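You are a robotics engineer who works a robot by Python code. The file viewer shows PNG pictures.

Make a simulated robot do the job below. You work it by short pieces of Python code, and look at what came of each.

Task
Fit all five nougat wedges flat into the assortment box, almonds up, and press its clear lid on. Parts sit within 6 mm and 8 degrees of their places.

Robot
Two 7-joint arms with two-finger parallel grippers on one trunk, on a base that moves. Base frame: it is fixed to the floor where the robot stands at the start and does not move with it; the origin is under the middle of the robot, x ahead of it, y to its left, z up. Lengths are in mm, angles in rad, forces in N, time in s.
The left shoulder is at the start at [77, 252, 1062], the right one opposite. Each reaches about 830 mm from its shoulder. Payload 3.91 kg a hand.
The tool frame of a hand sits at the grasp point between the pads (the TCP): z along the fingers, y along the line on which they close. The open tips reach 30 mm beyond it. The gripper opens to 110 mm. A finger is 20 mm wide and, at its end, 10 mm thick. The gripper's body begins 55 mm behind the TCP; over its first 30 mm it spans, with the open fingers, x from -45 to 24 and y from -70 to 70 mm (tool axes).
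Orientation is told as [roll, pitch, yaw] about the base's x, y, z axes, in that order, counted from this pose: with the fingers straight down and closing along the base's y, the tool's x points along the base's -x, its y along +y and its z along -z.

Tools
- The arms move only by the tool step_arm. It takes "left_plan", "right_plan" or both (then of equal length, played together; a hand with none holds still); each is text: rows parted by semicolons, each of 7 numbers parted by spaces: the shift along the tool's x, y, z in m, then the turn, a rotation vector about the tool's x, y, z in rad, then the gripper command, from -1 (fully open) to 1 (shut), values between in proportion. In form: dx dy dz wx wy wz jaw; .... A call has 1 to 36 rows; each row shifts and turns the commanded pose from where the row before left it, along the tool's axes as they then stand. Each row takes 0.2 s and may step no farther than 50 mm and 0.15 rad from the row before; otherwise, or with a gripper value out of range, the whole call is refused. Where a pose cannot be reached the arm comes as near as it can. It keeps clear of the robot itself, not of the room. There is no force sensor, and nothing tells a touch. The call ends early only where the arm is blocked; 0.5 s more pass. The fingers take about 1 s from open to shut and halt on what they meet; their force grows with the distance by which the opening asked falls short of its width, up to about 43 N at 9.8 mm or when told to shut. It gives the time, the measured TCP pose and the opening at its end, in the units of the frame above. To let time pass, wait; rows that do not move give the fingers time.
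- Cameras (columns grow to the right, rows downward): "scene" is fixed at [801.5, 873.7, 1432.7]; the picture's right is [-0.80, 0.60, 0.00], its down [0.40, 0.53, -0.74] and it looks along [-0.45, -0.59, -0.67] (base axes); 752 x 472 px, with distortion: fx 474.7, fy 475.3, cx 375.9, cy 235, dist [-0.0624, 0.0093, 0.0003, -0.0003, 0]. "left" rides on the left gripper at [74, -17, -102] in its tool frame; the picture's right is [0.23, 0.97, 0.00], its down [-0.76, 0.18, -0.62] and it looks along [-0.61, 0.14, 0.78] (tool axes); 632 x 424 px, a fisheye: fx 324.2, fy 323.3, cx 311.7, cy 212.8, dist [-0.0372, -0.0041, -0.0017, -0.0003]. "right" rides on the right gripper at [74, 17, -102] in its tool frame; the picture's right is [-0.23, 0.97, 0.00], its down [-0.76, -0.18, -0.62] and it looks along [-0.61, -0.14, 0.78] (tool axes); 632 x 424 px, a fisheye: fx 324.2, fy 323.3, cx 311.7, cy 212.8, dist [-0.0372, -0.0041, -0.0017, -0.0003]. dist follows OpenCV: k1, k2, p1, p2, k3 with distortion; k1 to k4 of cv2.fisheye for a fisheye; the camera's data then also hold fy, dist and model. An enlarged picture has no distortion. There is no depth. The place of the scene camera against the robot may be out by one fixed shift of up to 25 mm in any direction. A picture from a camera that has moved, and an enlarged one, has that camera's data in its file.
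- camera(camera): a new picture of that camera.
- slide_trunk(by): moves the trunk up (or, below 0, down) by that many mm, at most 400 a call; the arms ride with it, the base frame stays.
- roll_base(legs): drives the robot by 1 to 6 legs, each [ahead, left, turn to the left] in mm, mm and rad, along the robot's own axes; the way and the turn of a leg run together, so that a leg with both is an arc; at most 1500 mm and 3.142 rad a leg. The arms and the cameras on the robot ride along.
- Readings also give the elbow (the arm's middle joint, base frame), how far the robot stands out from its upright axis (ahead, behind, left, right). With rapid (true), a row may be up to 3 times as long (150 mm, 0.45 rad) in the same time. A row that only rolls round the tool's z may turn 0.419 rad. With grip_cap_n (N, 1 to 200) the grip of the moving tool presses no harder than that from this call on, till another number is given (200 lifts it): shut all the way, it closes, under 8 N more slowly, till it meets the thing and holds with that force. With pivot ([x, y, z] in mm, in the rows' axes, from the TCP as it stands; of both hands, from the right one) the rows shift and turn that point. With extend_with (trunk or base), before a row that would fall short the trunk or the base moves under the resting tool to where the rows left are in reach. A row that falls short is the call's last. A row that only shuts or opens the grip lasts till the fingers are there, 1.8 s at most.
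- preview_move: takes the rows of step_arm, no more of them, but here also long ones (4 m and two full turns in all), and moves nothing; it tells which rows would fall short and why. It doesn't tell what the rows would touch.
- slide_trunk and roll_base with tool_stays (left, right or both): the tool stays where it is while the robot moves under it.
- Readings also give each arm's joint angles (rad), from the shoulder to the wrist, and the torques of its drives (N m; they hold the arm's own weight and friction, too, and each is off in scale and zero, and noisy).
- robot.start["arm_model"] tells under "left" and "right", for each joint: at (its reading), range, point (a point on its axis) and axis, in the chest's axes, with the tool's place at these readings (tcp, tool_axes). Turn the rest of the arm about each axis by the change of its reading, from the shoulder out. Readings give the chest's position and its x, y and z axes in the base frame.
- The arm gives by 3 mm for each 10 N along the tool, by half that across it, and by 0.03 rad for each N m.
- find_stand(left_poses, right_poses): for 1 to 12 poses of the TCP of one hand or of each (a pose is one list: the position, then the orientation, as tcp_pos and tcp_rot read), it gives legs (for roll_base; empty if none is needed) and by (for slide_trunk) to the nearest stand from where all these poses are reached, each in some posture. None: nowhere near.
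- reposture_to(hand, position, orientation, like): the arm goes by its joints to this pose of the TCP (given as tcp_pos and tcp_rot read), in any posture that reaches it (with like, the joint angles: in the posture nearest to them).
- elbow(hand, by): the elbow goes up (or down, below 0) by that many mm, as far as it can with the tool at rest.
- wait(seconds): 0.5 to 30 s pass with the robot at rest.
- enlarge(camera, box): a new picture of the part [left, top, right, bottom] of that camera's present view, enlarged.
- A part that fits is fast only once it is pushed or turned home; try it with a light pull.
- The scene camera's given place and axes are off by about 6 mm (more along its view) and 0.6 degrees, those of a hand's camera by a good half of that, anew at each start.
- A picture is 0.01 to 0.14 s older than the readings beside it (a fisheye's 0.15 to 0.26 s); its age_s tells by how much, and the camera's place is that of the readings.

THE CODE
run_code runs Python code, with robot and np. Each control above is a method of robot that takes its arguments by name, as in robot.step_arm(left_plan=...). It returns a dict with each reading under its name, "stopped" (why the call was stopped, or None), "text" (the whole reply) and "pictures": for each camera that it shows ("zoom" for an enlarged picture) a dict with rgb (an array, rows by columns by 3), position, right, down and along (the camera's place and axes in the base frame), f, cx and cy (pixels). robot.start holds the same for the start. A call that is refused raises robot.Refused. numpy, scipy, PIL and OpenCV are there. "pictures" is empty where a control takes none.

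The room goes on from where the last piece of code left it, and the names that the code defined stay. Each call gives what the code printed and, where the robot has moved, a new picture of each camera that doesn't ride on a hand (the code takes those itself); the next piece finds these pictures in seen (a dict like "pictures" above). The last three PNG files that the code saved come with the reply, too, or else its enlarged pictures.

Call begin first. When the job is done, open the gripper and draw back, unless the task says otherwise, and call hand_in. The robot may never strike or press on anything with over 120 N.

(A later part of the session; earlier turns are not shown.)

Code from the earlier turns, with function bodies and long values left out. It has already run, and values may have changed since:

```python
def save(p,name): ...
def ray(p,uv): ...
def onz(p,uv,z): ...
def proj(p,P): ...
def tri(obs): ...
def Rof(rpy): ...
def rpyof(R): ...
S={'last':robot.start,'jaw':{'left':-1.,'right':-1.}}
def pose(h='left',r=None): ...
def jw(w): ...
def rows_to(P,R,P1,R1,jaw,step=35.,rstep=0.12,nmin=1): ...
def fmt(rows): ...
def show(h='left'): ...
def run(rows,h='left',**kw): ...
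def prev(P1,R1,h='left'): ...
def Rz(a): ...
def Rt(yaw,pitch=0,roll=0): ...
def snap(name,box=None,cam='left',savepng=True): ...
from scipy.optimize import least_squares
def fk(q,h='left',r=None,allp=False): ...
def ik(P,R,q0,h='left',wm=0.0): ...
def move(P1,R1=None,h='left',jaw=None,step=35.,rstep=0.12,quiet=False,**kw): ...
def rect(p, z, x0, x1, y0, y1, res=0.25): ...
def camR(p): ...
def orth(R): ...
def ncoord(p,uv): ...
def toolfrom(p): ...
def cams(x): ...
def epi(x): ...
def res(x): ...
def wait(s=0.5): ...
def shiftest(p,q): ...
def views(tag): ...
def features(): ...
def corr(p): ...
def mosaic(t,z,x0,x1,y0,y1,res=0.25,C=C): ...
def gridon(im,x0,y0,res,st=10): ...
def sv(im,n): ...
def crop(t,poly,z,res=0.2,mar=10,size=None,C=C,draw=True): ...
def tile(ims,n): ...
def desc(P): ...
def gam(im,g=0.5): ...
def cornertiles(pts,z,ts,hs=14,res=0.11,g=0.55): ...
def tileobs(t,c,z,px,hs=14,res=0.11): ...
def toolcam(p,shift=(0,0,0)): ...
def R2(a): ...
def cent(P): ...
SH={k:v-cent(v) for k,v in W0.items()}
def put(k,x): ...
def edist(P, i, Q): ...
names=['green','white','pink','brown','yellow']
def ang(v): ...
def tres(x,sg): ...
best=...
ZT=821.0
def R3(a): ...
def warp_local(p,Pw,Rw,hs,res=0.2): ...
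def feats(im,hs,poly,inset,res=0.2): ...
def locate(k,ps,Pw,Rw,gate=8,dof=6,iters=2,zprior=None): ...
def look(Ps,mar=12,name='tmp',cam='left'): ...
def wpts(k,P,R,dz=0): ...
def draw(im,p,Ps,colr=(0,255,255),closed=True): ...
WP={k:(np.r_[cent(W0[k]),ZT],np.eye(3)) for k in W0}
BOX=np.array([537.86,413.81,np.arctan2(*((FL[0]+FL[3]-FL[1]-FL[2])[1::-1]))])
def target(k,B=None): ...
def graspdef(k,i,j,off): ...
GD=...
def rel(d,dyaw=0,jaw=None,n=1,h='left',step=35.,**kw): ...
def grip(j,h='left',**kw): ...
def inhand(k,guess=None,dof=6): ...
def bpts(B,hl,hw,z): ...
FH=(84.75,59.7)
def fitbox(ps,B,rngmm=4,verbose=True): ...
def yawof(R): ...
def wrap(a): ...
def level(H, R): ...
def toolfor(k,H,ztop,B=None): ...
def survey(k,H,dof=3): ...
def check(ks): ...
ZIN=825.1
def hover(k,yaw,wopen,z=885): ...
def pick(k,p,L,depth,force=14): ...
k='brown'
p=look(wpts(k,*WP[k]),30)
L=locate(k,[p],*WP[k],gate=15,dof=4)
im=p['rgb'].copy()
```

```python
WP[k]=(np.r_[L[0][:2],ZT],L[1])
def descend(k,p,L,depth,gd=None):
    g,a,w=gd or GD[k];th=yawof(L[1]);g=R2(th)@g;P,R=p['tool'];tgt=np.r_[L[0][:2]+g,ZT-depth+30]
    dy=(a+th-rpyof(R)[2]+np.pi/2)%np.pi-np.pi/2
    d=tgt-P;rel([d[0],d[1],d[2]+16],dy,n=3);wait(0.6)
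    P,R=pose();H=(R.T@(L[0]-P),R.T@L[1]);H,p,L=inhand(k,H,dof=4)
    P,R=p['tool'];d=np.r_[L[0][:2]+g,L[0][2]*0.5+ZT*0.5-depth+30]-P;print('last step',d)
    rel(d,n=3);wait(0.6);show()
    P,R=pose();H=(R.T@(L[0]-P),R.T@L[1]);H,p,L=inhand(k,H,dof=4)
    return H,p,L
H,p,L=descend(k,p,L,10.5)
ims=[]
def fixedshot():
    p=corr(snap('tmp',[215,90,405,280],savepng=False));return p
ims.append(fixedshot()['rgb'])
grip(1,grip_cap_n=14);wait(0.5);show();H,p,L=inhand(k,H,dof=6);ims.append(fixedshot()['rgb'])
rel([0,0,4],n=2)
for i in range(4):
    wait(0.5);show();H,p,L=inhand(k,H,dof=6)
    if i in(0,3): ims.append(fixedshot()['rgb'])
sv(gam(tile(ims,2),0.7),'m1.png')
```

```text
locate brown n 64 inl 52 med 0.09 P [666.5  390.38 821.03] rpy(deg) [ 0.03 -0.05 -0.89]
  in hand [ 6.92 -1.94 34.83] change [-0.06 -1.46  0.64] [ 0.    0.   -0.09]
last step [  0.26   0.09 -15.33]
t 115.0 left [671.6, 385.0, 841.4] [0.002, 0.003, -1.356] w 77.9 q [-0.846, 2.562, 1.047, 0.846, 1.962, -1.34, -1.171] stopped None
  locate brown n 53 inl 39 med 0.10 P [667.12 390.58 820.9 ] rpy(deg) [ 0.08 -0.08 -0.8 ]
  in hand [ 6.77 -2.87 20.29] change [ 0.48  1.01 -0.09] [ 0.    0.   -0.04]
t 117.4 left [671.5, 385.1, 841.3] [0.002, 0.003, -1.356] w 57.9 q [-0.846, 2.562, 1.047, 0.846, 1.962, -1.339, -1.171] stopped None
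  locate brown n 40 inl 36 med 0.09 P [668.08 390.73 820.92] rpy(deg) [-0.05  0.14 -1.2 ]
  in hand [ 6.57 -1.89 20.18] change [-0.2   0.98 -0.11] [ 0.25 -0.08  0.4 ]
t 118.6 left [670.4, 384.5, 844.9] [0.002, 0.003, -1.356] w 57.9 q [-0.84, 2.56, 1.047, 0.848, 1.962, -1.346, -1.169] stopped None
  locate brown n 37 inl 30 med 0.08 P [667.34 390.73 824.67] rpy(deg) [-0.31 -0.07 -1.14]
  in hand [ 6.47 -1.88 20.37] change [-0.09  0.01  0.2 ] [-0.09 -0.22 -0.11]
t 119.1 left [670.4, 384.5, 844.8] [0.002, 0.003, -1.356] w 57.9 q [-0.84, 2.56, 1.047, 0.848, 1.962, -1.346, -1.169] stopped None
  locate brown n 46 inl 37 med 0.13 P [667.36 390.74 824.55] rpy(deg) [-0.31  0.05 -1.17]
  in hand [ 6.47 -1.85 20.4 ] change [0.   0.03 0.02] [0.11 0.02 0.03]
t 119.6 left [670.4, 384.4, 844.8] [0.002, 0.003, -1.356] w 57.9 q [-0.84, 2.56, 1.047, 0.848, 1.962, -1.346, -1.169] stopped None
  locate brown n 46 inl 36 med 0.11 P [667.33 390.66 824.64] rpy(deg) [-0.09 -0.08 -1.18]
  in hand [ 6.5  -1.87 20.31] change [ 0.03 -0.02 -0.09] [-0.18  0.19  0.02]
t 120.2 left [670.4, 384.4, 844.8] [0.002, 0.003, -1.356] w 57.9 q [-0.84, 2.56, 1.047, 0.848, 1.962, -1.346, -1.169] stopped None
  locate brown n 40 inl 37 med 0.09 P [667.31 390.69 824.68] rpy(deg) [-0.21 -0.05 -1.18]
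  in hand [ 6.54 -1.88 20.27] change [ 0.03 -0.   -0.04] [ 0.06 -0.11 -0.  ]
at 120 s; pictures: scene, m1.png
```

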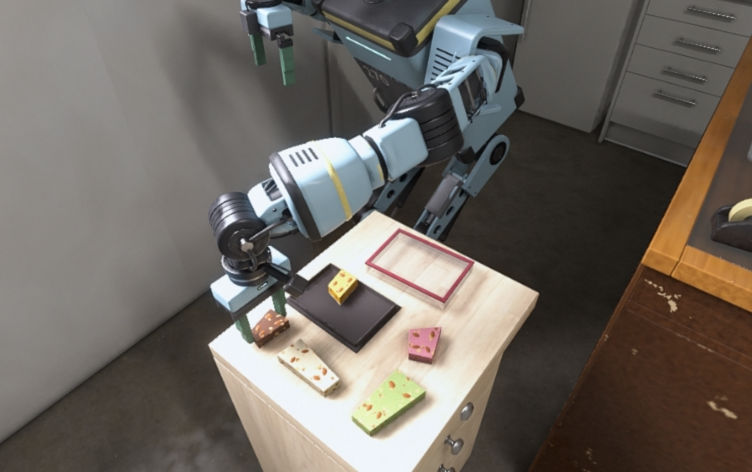

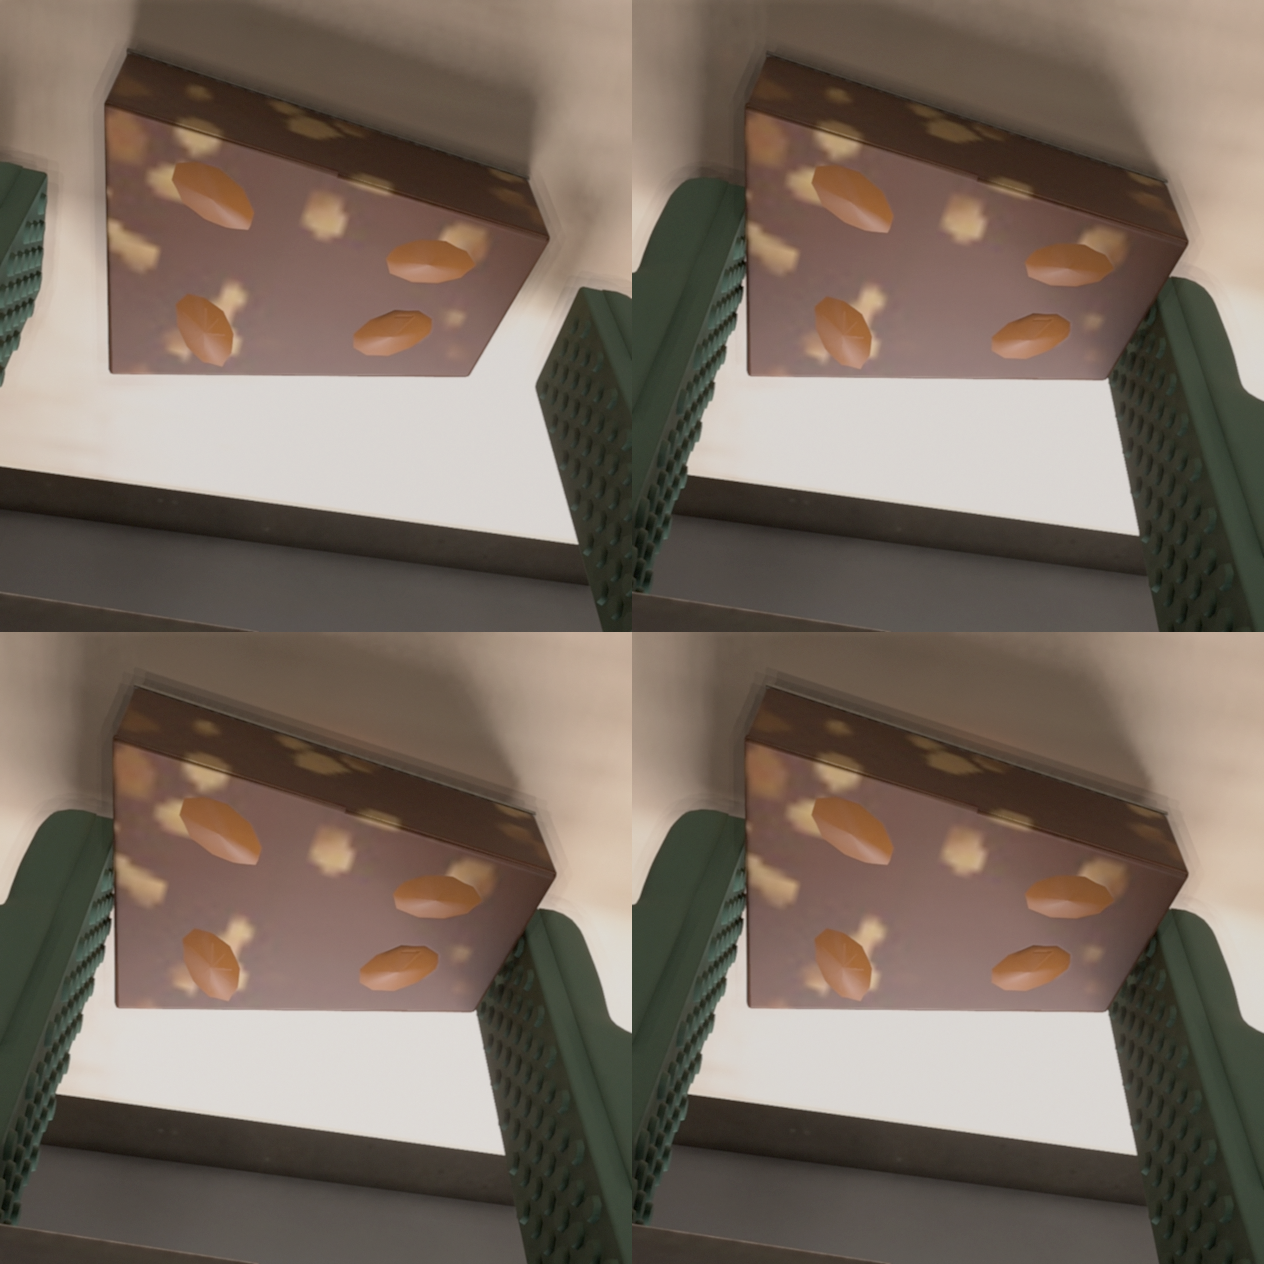

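```python
grip(1,grip_cap_n=22);wait(0.5);show();H,p,L=inhand(k,H,dof=6)
def held(w0,tol=1.5):
    w=S['last']['left_grip_width']
    if abs(w-w0)>tol: raise RuntimeError('width changed %.1f'%w)
w0=S['last']['left_grip_width']
rel([-12,0,13],n=5);held(w0);wait(0.5);show();H,p,L=inhand(k,H,dof=6)
H=level(H,pose()[1])
Pt,Rtg,y=toolfor(k,H,837.5);print(Pt,y)
move([585,400,Pt[2]],Rtg,step=8);held(w0)
move([560,432,Pt[2]],Rtg,step=8);held(w0)
off=np.r_[R2(BOX[2])@[-6,3],0]
move(Pt+off,Rtg,step=8);held(w0);wait(0.8)
H,L,B,err,im,ps=survey(k,H,dof=4);sv(im,'m1.png')
```

```text
t 121.1 left [670.4, 384.5, 844.6] [0.002, 0.003, -1.356] w 57.3 q [-0.841, 2.56, 1.047, 0.848, 1.962, -1.346, -1.171] stopped None
  locate brown n 37 inl 30 med 0.11 P [667.31 390.71 824.41] rpy(deg) [-0.29  0.12 -1.21]
  in hand [ 6.51 -1.89 20.33] change [-0.03 -0.01  0.07] [ 0.18 -0.04  0.03]
t 122.9 left [658.8, 385.4, 855.9] [0.002, 0.003, -1.356] w 57.3 q [-0.789, 2.512, 1.037, 0.955, 1.95, -1.349, -1.121] stopped None
  locate brown n 41 inl 31 med 0.12 P [655.63 390.89 836.65] rpy(deg) [ 0.04 -0.11 -1.09]
  in hand [ 6.57 -1.9  20.23] change [ 0.06 -0.01 -0.1 ] [-0.32  0.22 -0.15]
[514.41 416.77 857.73] -1.4436863435684102
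t 125.3 left [585.4, 399.9, 858.7] [0.007, -0.005, -1.443] w 57.3 q [-0.649, 2.257, 0.977, 1.401, 1.854, -1.3, -1.031] stopped None
t 126.9 left [560.5, 431.7, 857.6] [-0.001, 0.0, -1.445] w 57.3 q [-0.609, 2.154, 0.946, 1.471, 1.82, -1.312, -1.059] stopped None
t 128.4 left [514.6, 424.0, 859.9] [-0.001, 0.001, -1.445] w 57.3 q [-0.529, 2.039, 0.909, 1.688, 1.754, -1.323, -0.953] stopped None
  locate brown n 37 inl 31 med 0.10 P [512.48 430.24 839.9 ] rpy(deg) [ 0.01  0.08 -6.25]
  in hand [ 6.57 -1.9  20.15] change [-0.   -0.   -0.08] [-0.    0.    0.14]
Traceback (most recent call last):
  File "code31", line 14, in <module>
    H,L,B,err,im,ps=survey(k,H,dof=4);sv(im,'m1.png')
                    ~~~~~~^^^^^^^^^^^
  File "code24", line 49, in survey
    B=fitbox(ps,BOX)
  File "code24", line 28, in fitbox
    ob=np.array(obs);ax=ob[:,0].astype(int)
                        ~~^^^^^
IndexError: too many indices for array: array is 1-dimensional, but 2 were indexed
at 129 s; pictures: scene, 357_zoom.png, 358_zoom.png, 359_zoom.png
```

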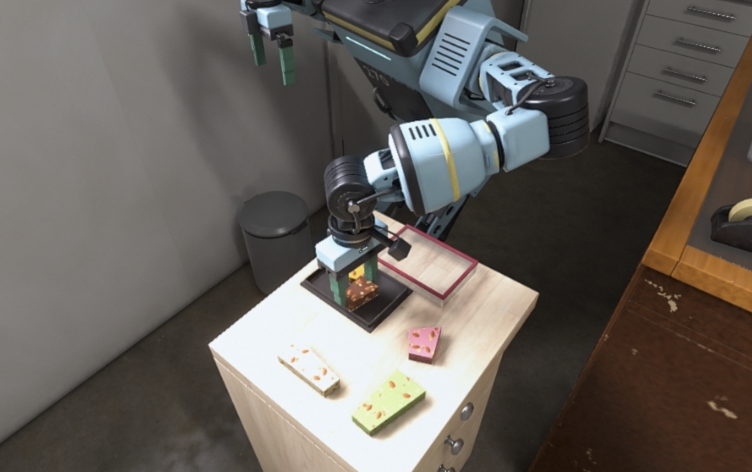

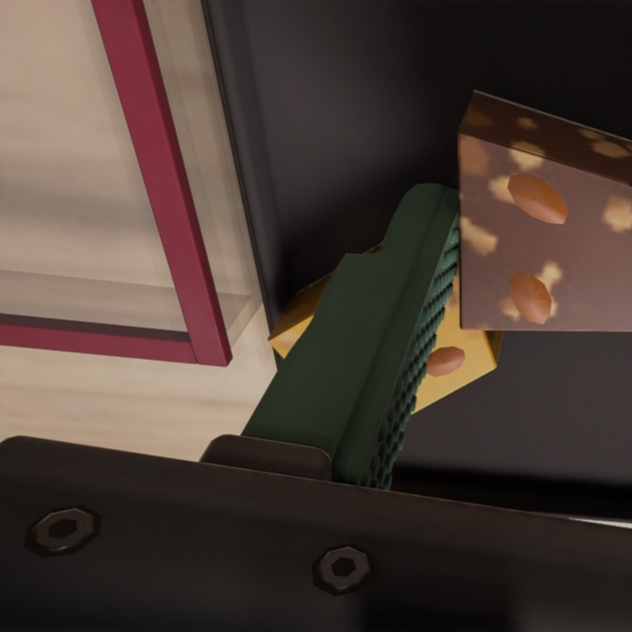

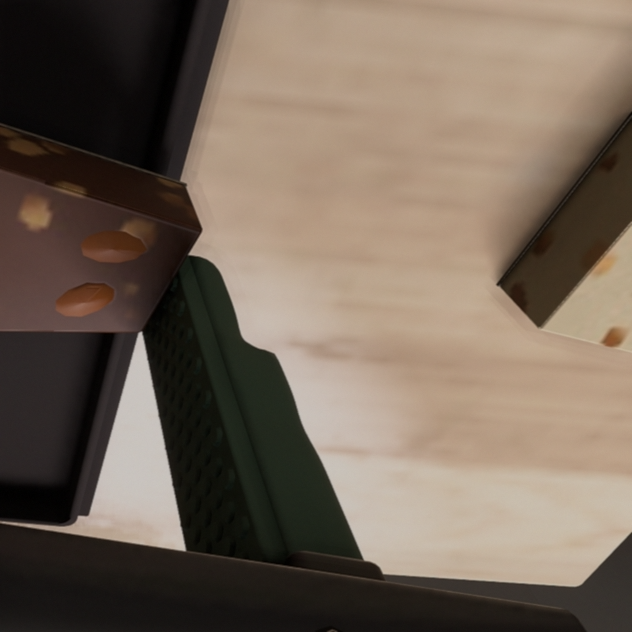

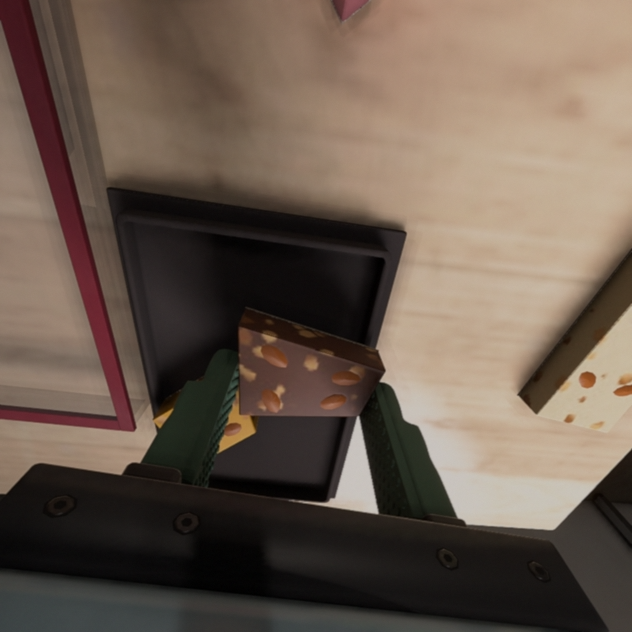

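```python
rel([0,3,22],n=5);held(w0);wait(0.6);show()
rel([40,10,5],n=6);held(w0);wait(0.8);show()
H,p,L=inhand(k,H,dof=4)
pw=corr(snap('tmp',[110,0,520,300],savepng=False));sv(gam(pw['rgb'],0.7),'m1.png')
z=robot.enlarge(camera='scene',box=[270,200,510,360])['pictures']['zoom'];save(z,'m2.png')
sv(gridon(gam(rect(pw,803.7,280,640,280,620,0.4),0.7),280,280,0.4,20),'m3.png')
```

```text
t 131.2 left [516.3, 426.0, 881.6] [-0.001, 0.001, -1.445] w 57.3 q [-0.487, 2.035, 0.918, 1.679, 1.777, -1.372, -0.965] stopped None
t 133.6 left [555.7, 435.8, 885.6] [-0.001, 0.001, -1.445] w 57.3 q [-0.539, 2.136, 0.949, 1.484, 1.834, -1.377, -1.068] stopped None
  locate brown n 32 inl 30 med 0.08 P [552.57 442.36 865.87] rpy(deg) [ 0.04  0.13 -6.05]
  in hand [ 6.65 -1.88 20.02] change [ 0.08  0.03 -0.22] [ 0.   -0.   -0.05]
at 134 s; pictures: scene, m1.png, m2.png, m3.png
```

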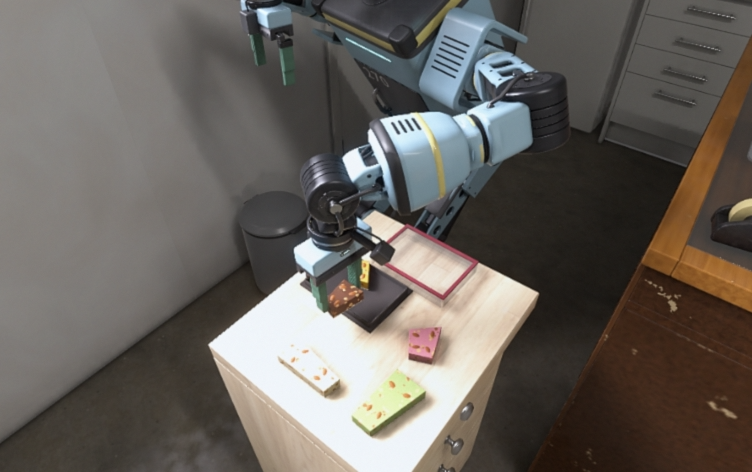

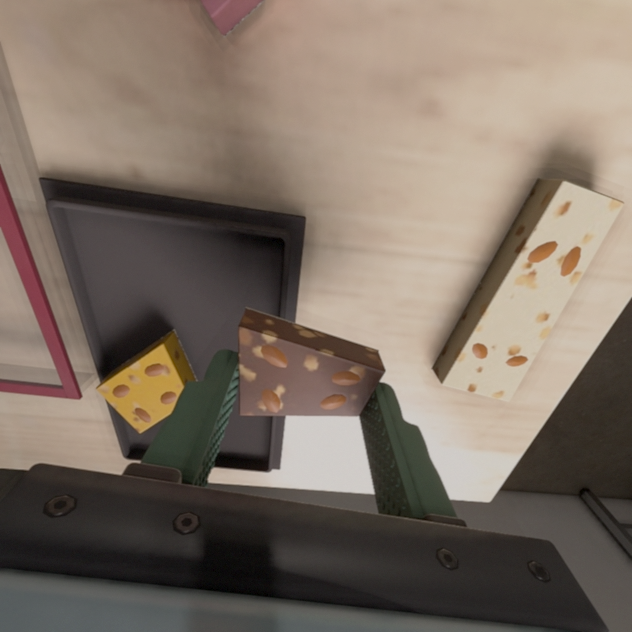

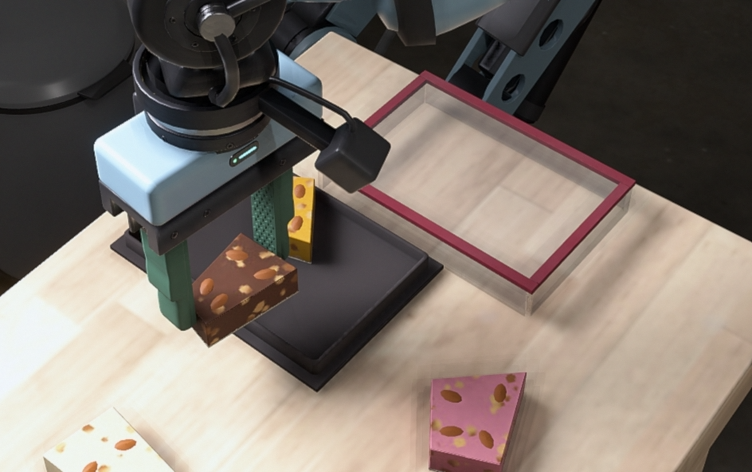

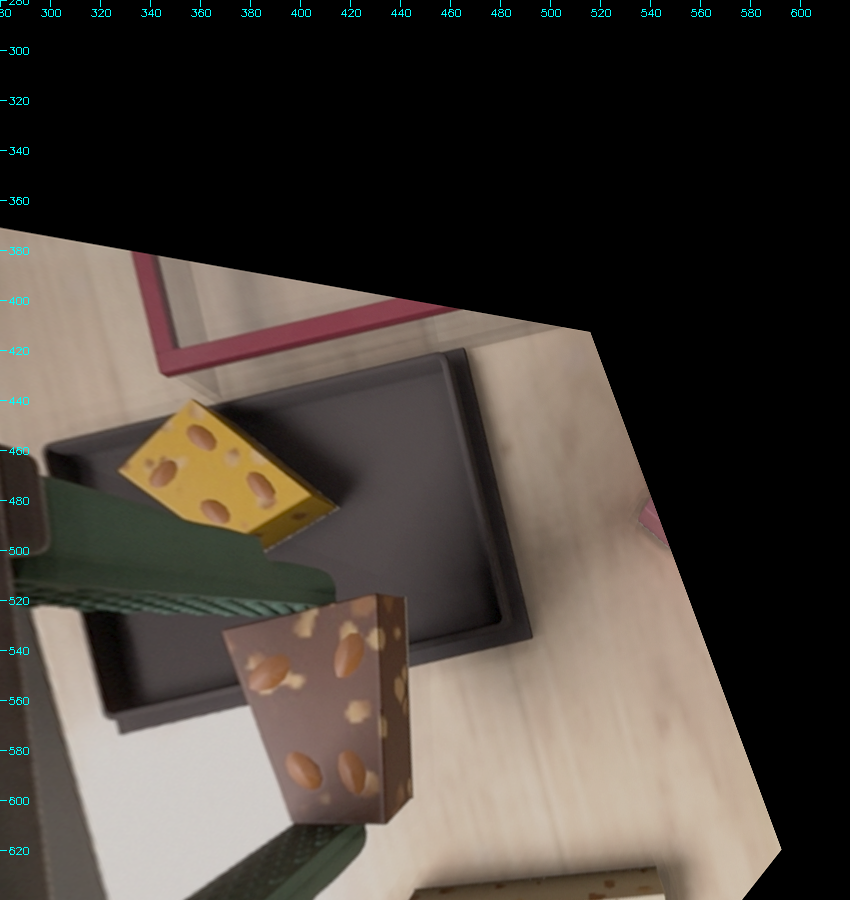

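```python
prev([385,575,885],Rt(-1.445))
move([470,500,880],Rt(-1.445),step=15);held(w0)
move([385,575,872],Rt(-1.445),step=12);held(w0);wait(0.6)
H,p,L=inhand(k,H,dof=4)
pw=corr(snap('tmp',[110,0,520,300],savepng=False));sv(gam(pw['rgb'],0.7),'m1.png')
```

```text
every row is in reach
t 135.6 left [469.6, 499.9, 880.8] [-0.001, 0.0, -1.445] w 57.3 q [-0.4, 1.812, 0.873, 1.712, 1.691, -1.45, -1.119] stopped None
t 138.0 left [384.4, 574.7, 870.6] [0.001, 0.001, -1.445] w 57.3 q [-0.271, 1.45, 0.906, 1.796, 1.506, -1.656, -1.314] stopped None
  locate brown n 29 inl 26 med 0.11 P [381.98 581.   851.15] rpy(deg) [ 0.06  0.06 -6.04]
  in hand [ 6.72 -1.89 20.  ] change [ 0.06 -0.01 -0.02] [ 0.   -0.   -0.03]
at 139 s; pictures: scene, m1.png
```

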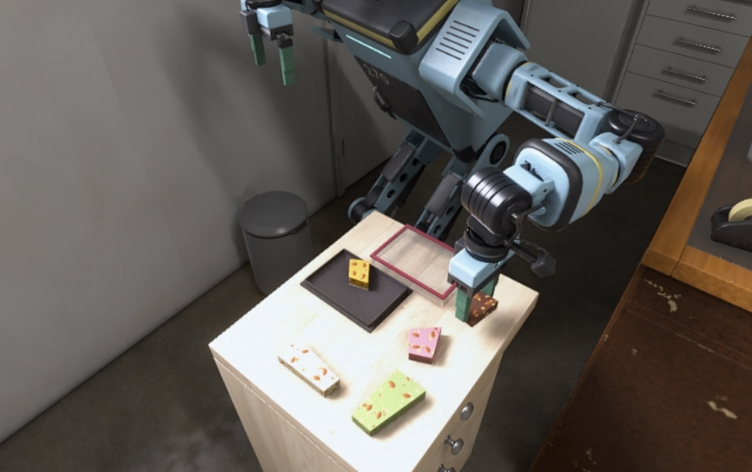

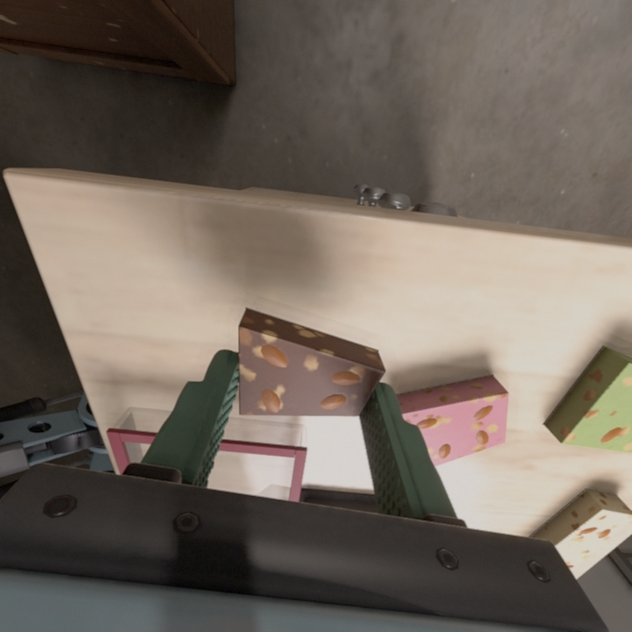

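```python
rel([-20,0,-26],n=5);wait(0.6);H,p,L=inhand(k,H,dof=4)
rel([0,0,ZT-L[0][2]-0.2],n=3);wait(0.5)
grip(jw(74));wait(0.5);H2,p,L=inhand(k,H,dof=4);WP[k]=(np.r_[L[0][:2],ZT],Rz(yawof(L[1])))
rel([0,0,75],n=4)
move([450,490,940],Rt(-0.6,0.1),jaw=-1,quiet=True);move([500,420,950],Rt(0.24,0.25));wait(0.8)
ps=[corr(snap('tmp',b,savepng=False)) for b in [[130,0,330,200],[290,0,490,200],[130,90,330,290],[290,90,490,290]]]
pw=corr(snap('tmp',[110,0,520,300],savepng=False))
BOX0=BOX.copy()
B=fitbox(ps,[497,397,-1.345],rngmm=7)
im=gam(pw['rgb'],0.7).copy();draw(im,pw,bpts(B,*FH,803.7));draw(im,pw,bpts(BOX0,*FH,803.7),(255,0,0));sv(im,'m1.png')
sv(gridon(gam(rect(pw,ZIN,280,640,280,620,0.4),0.7),280,280,0.4,20),'m3.png')
```

```text
locate brown n 26 inl 22 med 0.12 P [362.28 581.3  826.55] rpy(deg) [ 0.07  0.09 -6.09]
  in hand [ 6.78 -1.88 19.78] change [ 0.06  0.01 -0.22] [-0.    0.    0.11]
  locate brown n 33 inl 29 med 0.11 P [361.91 580.91 820.92] rpy(deg) [ 0.2   0.02 -6.11]
  in hand [ 6.65 -1.83 18.98] change [-0.13  0.05 -0.8 ] [ 0.    0.   -0.03]
t 148.5 left [500.4, 422.2, 950.9] [0.003, 0.252, 0.246] w 109.9 q [-0.415, 2.142, 0.904, 1.506, 2.035, -1.655, 0.623] stopped None
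  box [495.88 396.89] -1.3393 {(0, 1): (41, 0.45), (0, -1): (74, 0.06), (1, 1): (99, 0.08), (1, -1): (69, 0.55)}
at 149 s; pictures: scene, m1.png, m3.png
```

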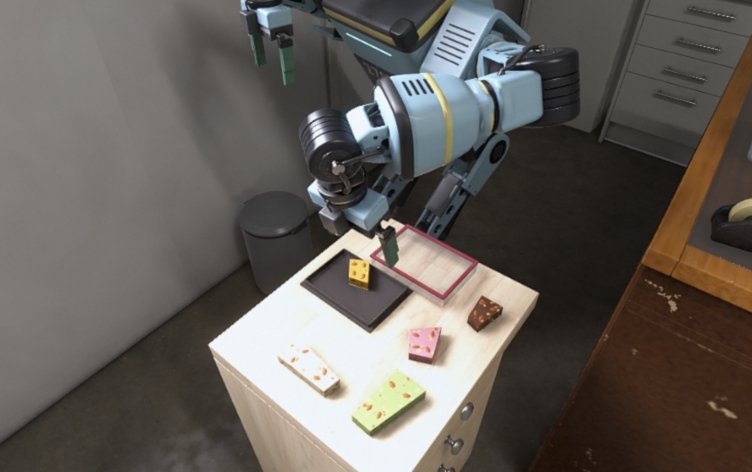

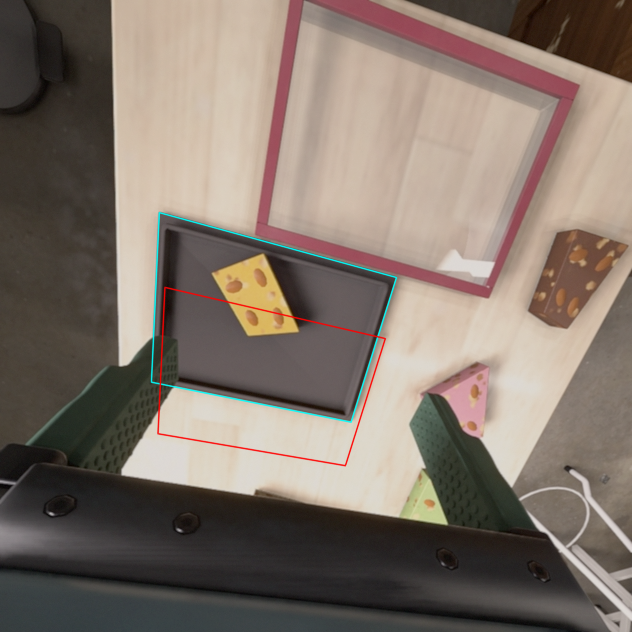

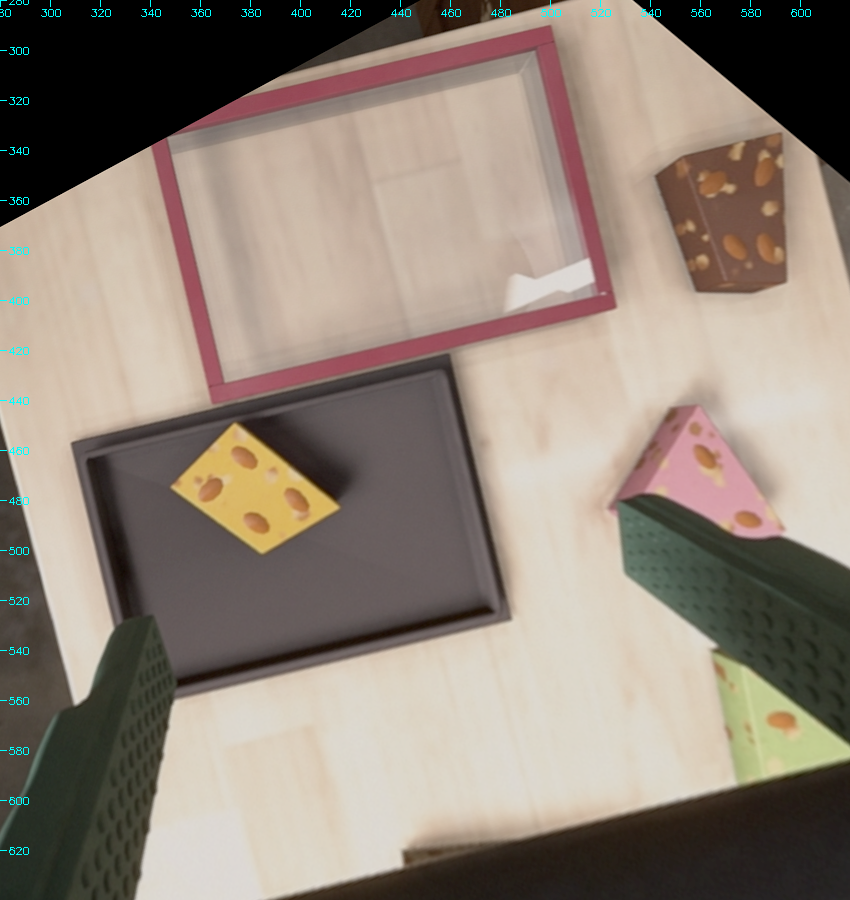

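```python
vdir=R2(B[2])@[0,1.];yb=BOX0[2]+np.pi/2
c=B[:2]+vdir*31
move(np.r_[c,880],Rt(yb),jaw=jw(80),step=20);wait(0.6)
move(np.r_[c,850],Rt(yb),step=10);wait(0.6)
P,R=pose();rel(np.r_[c,837.8]-P,n=4);wait(0.6);show()
im0=fixedshot()['rgb']
rel(np.r_[vdir*10.2,0],n=4);rel(np.r_[BOX0[:2]-B[:2],0],n=14);wait(0.5);show()
rel(np.r_[-vdir*6,0],n=2);rel([0,0,60],n=4)
move([520,405,930],Rt(0.24,0.15));wait(0.8)
ps=[corr(snap('tmp',b,savepng=False)) for b in [[130,0,330,200],[290,0,490,200],[130,90,330,290],[290,90,490,290]]]
pw=corr(snap('tmp',[110,0,520,300],savepng=False))
B=fitbox(ps,BOX0,rngmm=7)
im=gam(pw['rgb'],0.7).copy();draw(im,pw,bpts(B,*FH,803.7));draw(im,pw,bpts(BOX0,*FH,803.7),(255,0,0));sv(im,'m1.png')
k='yellow';g0=np.r_[np.array([477.5,381])+B[:2]-[495.88,396.89],ZIN];p=look(wpts(k,g0,np.eye(3)),20)
L=locate(k,[p]+ps,g0,Rz(0.2),gate=12,dof=4)
im=p['rgb'].copy();draw(im,p,wpts(k,*L));sv(im,'m2.png')
```

```text
t 150.6 left [526.9, 403.4, 880.9] [-0.004, -0.001, 0.244] w 80.0 q [-0.487, 2.112, 0.859, 1.667, 1.817, -1.299, 0.754] stopped None
t 152.3 left [526.9, 404.3, 849.6] [0.002, 0.003, 0.242] w 80.0 q [-0.543, 2.126, 0.834, 1.662, 1.794, -1.234, 0.759] stopped None
t 154.6 left [524.5, 403.9, 837.8] [0.002, 0.003, 0.242] w 80.0 q [-0.562, 2.126, 0.826, 1.665, 1.784, -1.208, 0.764] stopped None
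t 159.7 left [576.3, 424.0, 837.4] [0.006, -0.001, 0.235] w 80.0 q [-0.675, 2.239, 0.897, 1.386, 1.861, -1.227, 0.597] stopped None
t 162.3 left [520.9, 402.9, 930.3] [-0.003, 0.146, 0.241] w 80.0 q [-0.447, 2.168, 0.895, 1.548, 1.983, -1.51, 0.668] stopped None
  box [538.64 408.66] -1.3343 {(0, 1): (40, 0.22), (0, -1): (42, 0.19), (1, 1): (61, 0.65), (1, -1): (93, 0.06)}
  locate yellow n 137 inl 121 med 0.11 P [519.23 393.02 824.95] rpy(deg) [ 0.    0.   11.79]
at 163 s; pictures: scene, m1.png, m2.png
```

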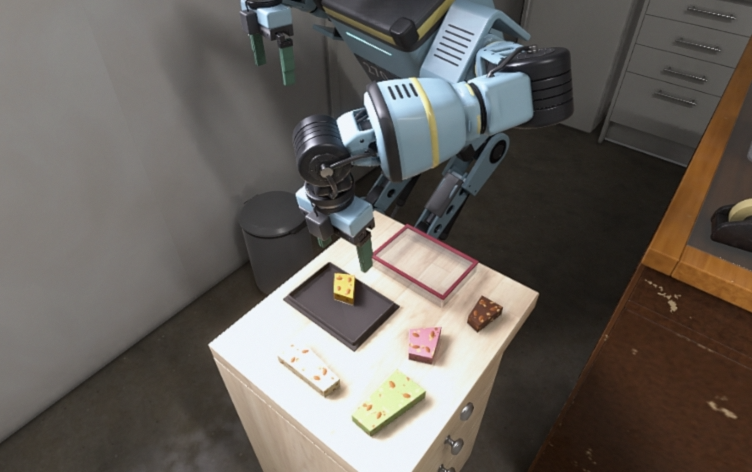

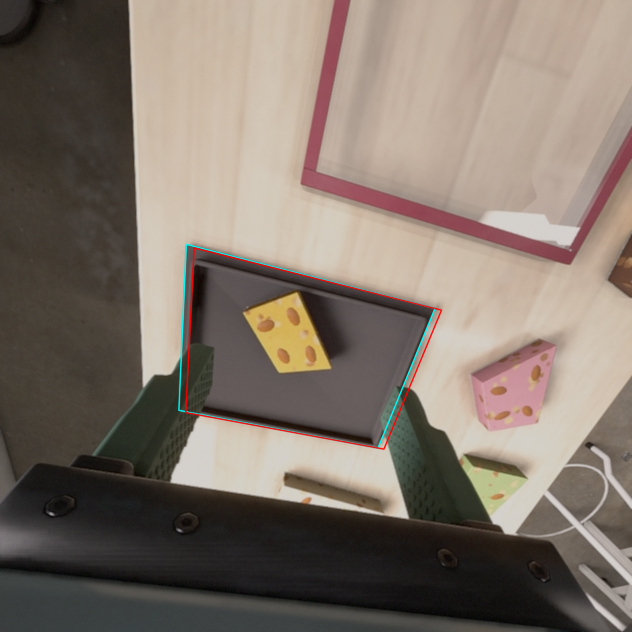

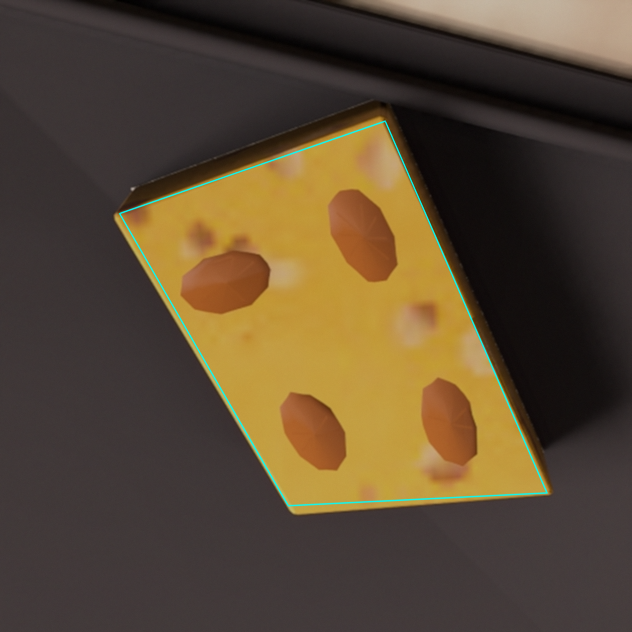

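```python
BOX=B.copy()
# mend the yellow outline from the last close picture
Q=onz(p,[(385,118),(550,493),(293,513),(115,215)],L[0][2]-0.4);newY=((Q-L[0])@L[1])[:,:2];print(newY-SH['yellow']);SH['yellow']=newY
s=least_squares(tres,best[2],args=(1,));print(s.x,s.cost);TX={n:s.x[3*i:3*i+3] for i,n in enumerate(names)}
GD['yellow']=graspdef('yellow',0,2,0)
def descend(k,p,L,depth,zt=ZT,gd=None):
    g,a,w=gd or GD[k];th=yawof(L[1]);g=R2(th)@g;P,R=p['tool'];tgt=np.r_[L[0][:2]+g,zt-depth+30]
    dy=(a+th-rpyof(R)[2]+np.pi/2)%np.pi-np.pi/2
    d=tgt-P;rel([d[0],d[1],d[2]+depth+5],dy,n=3);wait(0.6)
    P,R=pose();H=(R.T@(L[0]-P),R.T@L[1]);H,p,L=inhand(k,H,dof=4)
    P,R=p['tool'];d=np.r_[L[0][:2]+g,L[0][2]*0.7+zt*0.3-depth+30]-P;print('last step',d)
    rel(d,n=3);wait(0.6);show()
    P,R=pose();H=(R.T@(L[0]-P),R.T@L[1]);H,p,L=inhand(k,H,dof=4)
    return H,p,L
def hover(k,yaw,wopen,z=885):
    g,a,w=GD[k];P,R=pose();zt=WP[k][0][2]
    c=WP[k][0][:2]+R2(yawof(WP[k][1]))@g
    y0=rpyof(R)[2];n=max(1,int(np.ceil(abs(yaw-y0)/2.0)))
    for i in range(1,n+1):
        move(np.r_[P[:2]+(c-P[:2])*i/n,905],Rt(y0+(yaw-y0)*i/n),jaw=jw(wopen),quiet=True)
    move(np.r_[c,z],Rt(yaw),step=15,quiet=True);wait(0.8);show()
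    p=look(wpts(k,*WP[k]),30);L=locate(k,[p],*WP[k],dof=3);print(WP[k][0])
    im=p['rgb'].copy();draw(im,p,wpts(k,*L));return p,L,im
def grab(k,H,force=22,lift=26):
    grip(1,grip_cap_n=force);wait(0.6);show();H,p,L=inhand(k,H,dof=4);w0=S['last']['left_grip_width']
    rel([0,0,4],n=2);wait(1.0);held(w0);inhand(k,H,dof=6)
    rel([0,0,lift-4],n=max(3,int(lift/5)));wait(0.6);held(w0);show();H,p,L=inhand(k,H,dof=4)
    return level(H,pose()[1]),w0
WP[k]=(np.r_[L[0][:2],ZIN],L[1])
p,L,im=hover(k,GD[k][1]+yawof(L[1]),52)
H,p,L=descend(k,p,L,10.5,ZIN)
H,w0=grab(k,H,20,14)
Pt,Rtg,y=toolfor(k,H,839.5);move(Pt,Rtg,rstep=0.06);wait(0.8)
H,L,B,err,im,ps=survey(k,H);sv(im,'m1.png')
```

```text
[[-0.25 -0.03]
 [ 0.08  0.57]
 [ 1.07  0.95]
 [ 0.45 -0.51]]
[-50.91   3.59  -1.77  54.65   3.23  -3.23   6.19  25.48  -4.   -15.15 -23.01   1.22  20.35 -25.16   0.98   1.64  73.76  48.99] 0.7893800355736118
t 166.4 left [519.3, 392.2, 884.5] [-0.002, 0.0, 0.919] w 51.9 q [-0.431, 2.122, 0.822, 1.717, 1.833, -1.295, 1.47] stopped None
  locate yellow n 34 inl 30 med 0.09 P [517.89 393.17 825.1 ] rpy(deg) [ 0.    0.   11.79]
[519.23 393.02 825.1 ]
  locate yellow n 34 inl 32 med 0.07 P [518.47 393.14 824.8 ] rpy(deg) [ 0.05 -0.   11.81]
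  in hand [-0.1   0.29 34.72] change [-0.69  0.05  0.72] [-0.   -0.   -0.05]
last step [  0.36  -0.12 -15.13]
t 169.5 left [519.2, 393.7, 844.7] [-0.005, 0.0, 0.929] w 51.9 q [-0.501, 2.129, 0.791, 1.717, 1.794, -1.203, 1.489] stopped None
  locate yellow n 25 inl 23 med 0.09 P [519.28 393.19 824.78] rpy(deg) [ 0.09 -0.01 11.89]
  in hand [-0.01  0.36 20.27] change [-0.9   0.02  0.37] [-0.   -0.   -0.12]
t 171.6 left [519.2, 393.7, 844.8] [-0.005, 0.0, 0.929] w 34.7 q [-0.501, 2.129, 0.791, 1.717, 1.794, -1.203, 1.489] stopped None
  locate yellow n 21 inl 18 med 0.07 P [519.09 393.67 824.73] rpy(deg) [ 0.08 -0.01 11.38]
  in hand [-0.23  0.79 20.42] change [-0.22  0.43  0.15] [0.   0.   0.52]
  locate yellow n 16 inl 16 med 0.08 P [518.83 394.7  828.9 ] rpy(deg) [-0.09 -0.41 11.36]
  in hand [-0.24  0.77 20.45] change [-0.01 -0.02  0.03] [ 0.4  -0.18  0.06]
t 174.9 left [518.3, 393.0, 859.8] [-0.005, 0.0, 0.929] w 34.7 q [-0.473, 2.129, 0.796, 1.719, 1.81, -1.232, 1.485] stopped None
  locate yellow n 22 inl 21 med 0.12 P [518.17 393.42 839.26] rpy(deg) [ 0.09  0.01 11.07]
  in hand [-0.16  0.71 20.27] change [ 0.08 -0.08 -0.15] [0.   0.   0.33]
t 177.3 left [518.6, 383.4, 859.1] [0.004, 0.002, 0.382] w 34.7 q [-0.515, 2.135, 0.853, 1.728, 1.789, -1.255, 0.974] stopped None
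  locate yellow n 15 inl 14 med 0.10 P [518.28 383.45 838.96] rpy(deg) [  0.09   0.08 -19.88]
  in hand [-0.09  0.79 20.27] change [0.07 0.08 0.  ] [-0.    0.   -0.26]
  box [536.75 409.4 ] -1.3352 {(0, 1): (71, -0.0), (1, -1): (104, -0.0)}
  to go: dx dy [-1.25  0.29] dyaw -0.0053 top z 839.0
at 178 s; pictures: scene, m1.png
```

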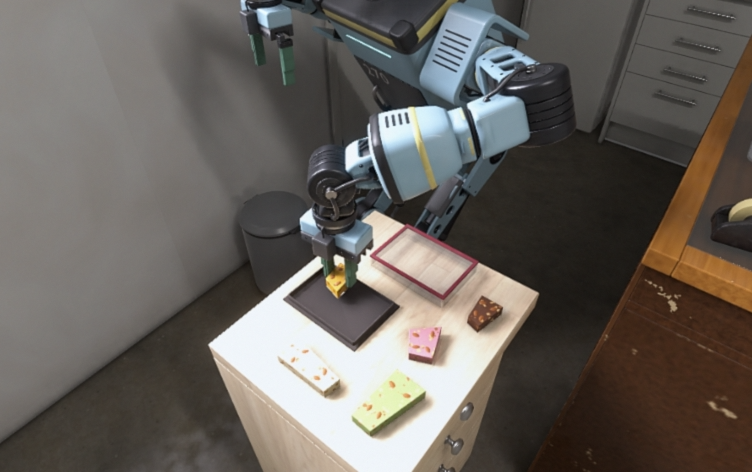

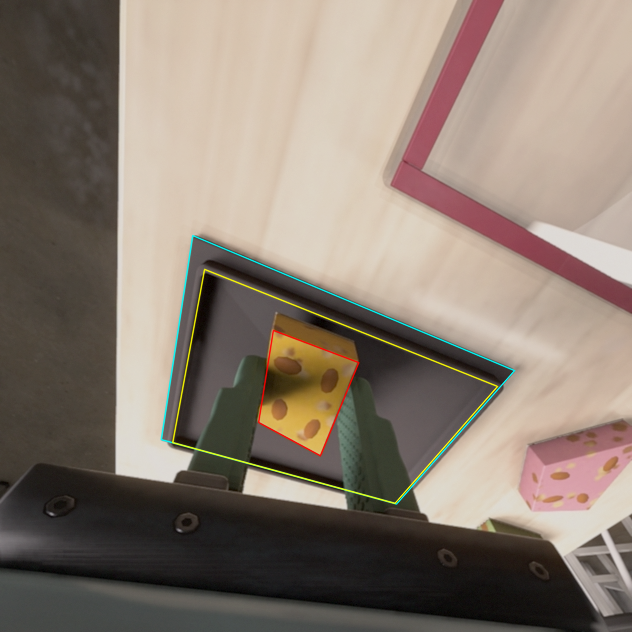

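```python
TX['green']=best[2][0:3].copy();TX['white']=best[2][3:6].copy()
def servo(k,H,err,L,ztop,tol=0.45,n=3,tries=3):
    global BOX
    for i in range(tries):
        P,R=pose();arm=L[0][:2]-P[:2];d=err[:2]-(R2(err[2])@arm-arm)
        rel([d[0],d[1],(ztop-L[0][2]) if i==0 else 0],err[2],n=n if i==0 else 2);wait(0.7);held(w0)
        H,L,B,err,im,ps=survey(k,H)
        if np.linalg.norm(err[:2])<tol and abs(err[2])<0.007: break
    return H,L,B,err,im,ps
def setdown(k,H,L,wopen):
    rel([0,0,ZIN-L[0][2]-0.2],n=2);wait(0.6);show()
    grip(jw(wopen));wait(0.5);inhand(k,H,dof=4)
    rel([0,0,20],n=3);rel([0,0,50],n=3);wait(0.8);show()
H,L,B,err,im,ps=servo(k,H,err,L,836)
H,L,B,err,im,ps=servo(k,H,err,L,827.5,tol=0.6)
setdown(k,H,L,44)
B,out,p=check(['yellow']);sv(gam(p['rgb'],0.7),'m1.png')
```

```text
locate yellow n 15 inl 15 med 0.09 P [518.71 383.96 836.68] rpy(deg) [  0.06   0.08 -20.36]
  in hand [-0.12  0.79 20.27] change [-0.03  0.   -0.  ] [ 0.  0. -0.]
  box [537.88 409.31] -1.3348 {(0, 1): (71, -0.0), (1, -1): (104, 0.0)}
  to go: dx dy [-0.54 -0.32] dyaw 0.0035 top z 836.7
  locate yellow n 16 inl 16 med 0.06 P [519.19 383.18 836.02] rpy(deg) [  0.08   0.05 -20.5 ]
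  in hand [-0.07  0.78 20.27] change [ 0.05 -0.02 -0.  ] [ 0.   -0.    0.07]
  box [538.83 409.43] -1.3360 {(0, 1): (71, 0.0), (1, -1): (105, 0.0)}
  to go: dx dy [-0.11  0.61] dyaw 0.0048 top z 836.0
  locate yellow n 21 inl 20 med 0.09 P [518.77 382.35 836.3 ] rpy(deg) [  0.11   0.05 -19.96]
  in hand [-0.1   0.75 20.27] change [-0.02 -0.03 -0.  ] [-0.  0. -0.]
  box [538.43 408.57] -1.3353 {(0, 1): (71, 0.0), (1, -1): (103, -0.0)}
  to go: dx dy [-0.06  0.57] dyaw -0.0041 top z 836.3
  locate yellow n 16 inl 16 med 0.07 P [518.15 382.97 827.32] rpy(deg) [  0.04   0.12 -19.88]
  in hand [-0.1   0.78 20.27] change [-0.01  0.03  0.  ] [ 0.    0.   -0.09]
  box [538.02 408.04] -1.3355 {(0, 1): (69, 0.0), (1, -1): (97, 0.0)}
  to go: dx dy [ 0.15 -0.59] dyaw -0.0056 top z 827.3
  locate yellow n 11 inl 10 med 0.09 P [518.37 384.3  827.92] rpy(deg) [  0.05   0.08 -20.46]
  in hand [-0.14  0.78 20.27] change [-0.04  0.01 -0.  ] [-0.   -0.    0.08]
  box [538.01 409.4 ] -1.3355 {(0, 1): (69, -0.0), (1, -1): (98, -0.0)}
  to go: dx dy [-0.09 -0.56] dyaw 0.0046 top z 827.9
t 186.2 left [518.3, 383.4, 845.8] [-0.001, 0.0, 0.375] w 34.7 q [-0.536, 2.133, 0.84, 1.73, 1.775, -1.222, 0.969] stopped None
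  locate yellow n 23 inl 19 med 0.11 P [517.87 384.49 826.23] rpy(deg) [  0.03  -0.   -20.32]
  in hand [-0.32  0.78 19.36] change [-0.18 -0.01 -0.9 ] [-0.    0.   -0.11]
t 190.7 left [516.8, 383.4, 915.7] [-0.001, 0.0, 0.375] w 43.7 q [-0.398, 2.128, 0.867, 1.726, 1.854, -1.367, 0.946] stopped None
  box [537.28 408.68] -1.3346 {(0, 1): (66, -0.0), (1, -1): (94, -0.0)}
  locate yellow n 173 inl 162 med 0.07 P [517.58 383.73 825.83] rpy(deg) [  0.     0.   -20.33]
yellow off in box frame [-0.7   0.17] deg -0.18 z 825.8
at 191 s; pictures: scene, m1.png
```

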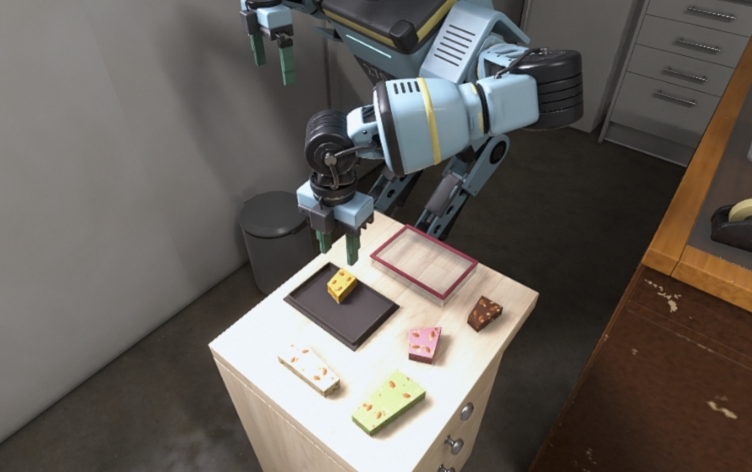

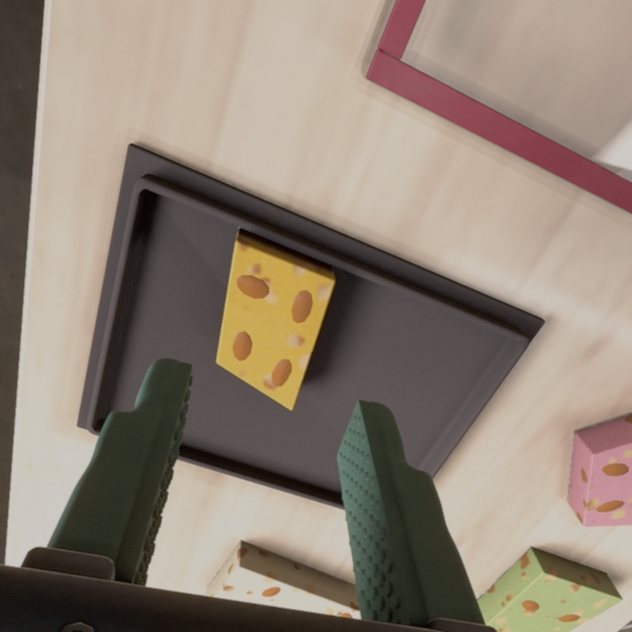

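```python
BOX=np.array([538.0,408.8,-1.335]);PL={'yellow':np.r_[TX['yellow'][:2]+[-0.7,0.17],TX['yellow'][2]-0.003]}
TXN={n:v.copy() for n,v in TX.items()}
TX['brown']=TXN['brown']+[-0.6,-0.2,0]
k='brown';p,L,im=hover(k,GD[k][1]+yawof(WP[k][1]),76)
H,p,L=descend(k,p,L,10.5)
H,w0=grab(k,H,22,36)
Pt,Rtg,y=toolfor(k,H,857);print(Pt,y)
P,R=pose();move((P+Pt)/2,Rtg,step=12);held(w0);move(Pt,Rtg,step=12);held(w0)
rel([0,0,-7],n=2);wait(0.8)
H,L,B,err,im,ps=survey(k,H)
def neighbours(ks,B,ps):
    out={}
    for n in ks:
        c=B[:2]+R2(B[2])@PL[n][:2];a=B[2]+PL[n][2]
        Ln=locate(n,ps,np.r_[c,ZIN],Rz(a),gate=5,dof=3)
        if Ln is not None: print('  ',n,'vs expected',R2(-B[2])@(Ln[0][:2]-c),'%.2f'%np.degrees(wrap(yawof(Ln[1])-a)));out[n]=Ln
    return out
N=neighbours(['yellow'],B,ps);sv(im,'m1.png')
```

```text
t 195.9 left [364.8, 573.3, 885.2] [-0.002, 0.0, -1.451] w 75.8 q [-0.159, 1.374, 0.892, 1.852, 1.471, -1.768, -1.321] stopped None
  locate brown n 57 inl 48 med 0.09 P [361.4  580.59 821.  ] rpy(deg) [ 0.    0.   -6.21]
[361.91 580.91 821.  ]
  locate brown n 37 inl 31 med 0.11 P [362.65 581.78 821.61] rpy(deg) [-0.01  0.03 -6.26]
  in hand [ 6.91 -2.38 35.28] change [ 2.08  1.8  -0.53] [0.   0.   0.07]
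last step [ -0.31  -0.13 -15.95]
t 198.9 left [366.4, 574.6, 840.2] [-0.002, 0.0, -1.451] w 75.8 q [-0.246, 1.368, 0.841, 1.845, 1.442, -1.632, -1.328] stopped None
  locate brown n 35 inl 32 med 0.14 P [362.84 581.38 821.24] rpy(deg) [-0.01  0.08 -6.09]
  in hand [ 6.52 -2.76 18.87] change [-1.06  0.07  0.27] [ 0.   -0.   -0.14]
t 200.7 left [365.8, 575.0, 840.3] [-0.002, 0.0, -1.451] w 57.5 q [-0.246, 1.365, 0.841, 1.845, 1.442, -1.634, -1.332] stopped None
  locate brown n 27 inl 26 med 0.08 P [362.97 581.15 821.79] rpy(deg) [-0.04  0.07 -6.21]
  in hand [ 5.95 -1.86 18.96] change [-0.57  0.89  0.09] [0.   0.   0.13]
  locate brown n 25 inl 23 med 0.10 P [361.97 581.14 825.87] rpy(deg) [-0.18 -0.17 -6.38]
  in hand [ 5.8  -1.88 19.14] change [-0.15 -0.01  0.18] [-0.14 -0.19  0.15]
t 204.7 left [366.4, 575.4, 875.8] [0.0, 0.0, -1.451] w 57.5 q [-0.201, 1.374, 0.909, 1.85, 1.47, -1.74, -1.326] stopped None
  locate brown n 28 inl 25 med 0.12 P [363.8  580.85 857.47] rpy(deg) [ 0.   -0.09 -6.18]
  in hand [ 6.1  -1.89 18.7 ] change [ 0.15 -0.02 -0.26] [-0.  0. -0.]
[514.33 412.86 875.7 ] -1.4546837097832857
t 207.1 left [439.7, 493.8, 875.4] [-0.002, 0.0, -1.451] w 57.5 q [-0.269, 1.726, 0.761, 1.84, 1.653, -1.473, -1.073] stopped None
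t 209.6 left [514.4, 412.8, 874.3] [-0.002, 0.001, -1.46] w 57.5 q [-0.447, 2.075, 0.827, 1.709, 1.805, -1.306, -0.946] stopped None
  locate brown n 31 inl 28 med 0.09 P [511.82 418.17 850.84] rpy(deg) [ 0.01  0.09 -6.74]
  in hand [ 6.12 -1.86 18.7 ] change [ 0.02  0.03 -0.  ] [-0.    0.    0.03]
  box [537.72 408.99] -1.3362 {(0, -1): (40, 0.0), (1, -1): (69, 0.01)}
  to go: dx dy [-0.33  0.75] dyaw 0.0035 top z 850.8
  locate yellow n 17 inl 16 med 0.06 P [518.73 383.1  825.1 ] rpy(deg) [  0.     0.   -20.66]
   yellow vs expected [1.12 0.51] -0.24
at 211 s; pictures: scene, m1.png
```

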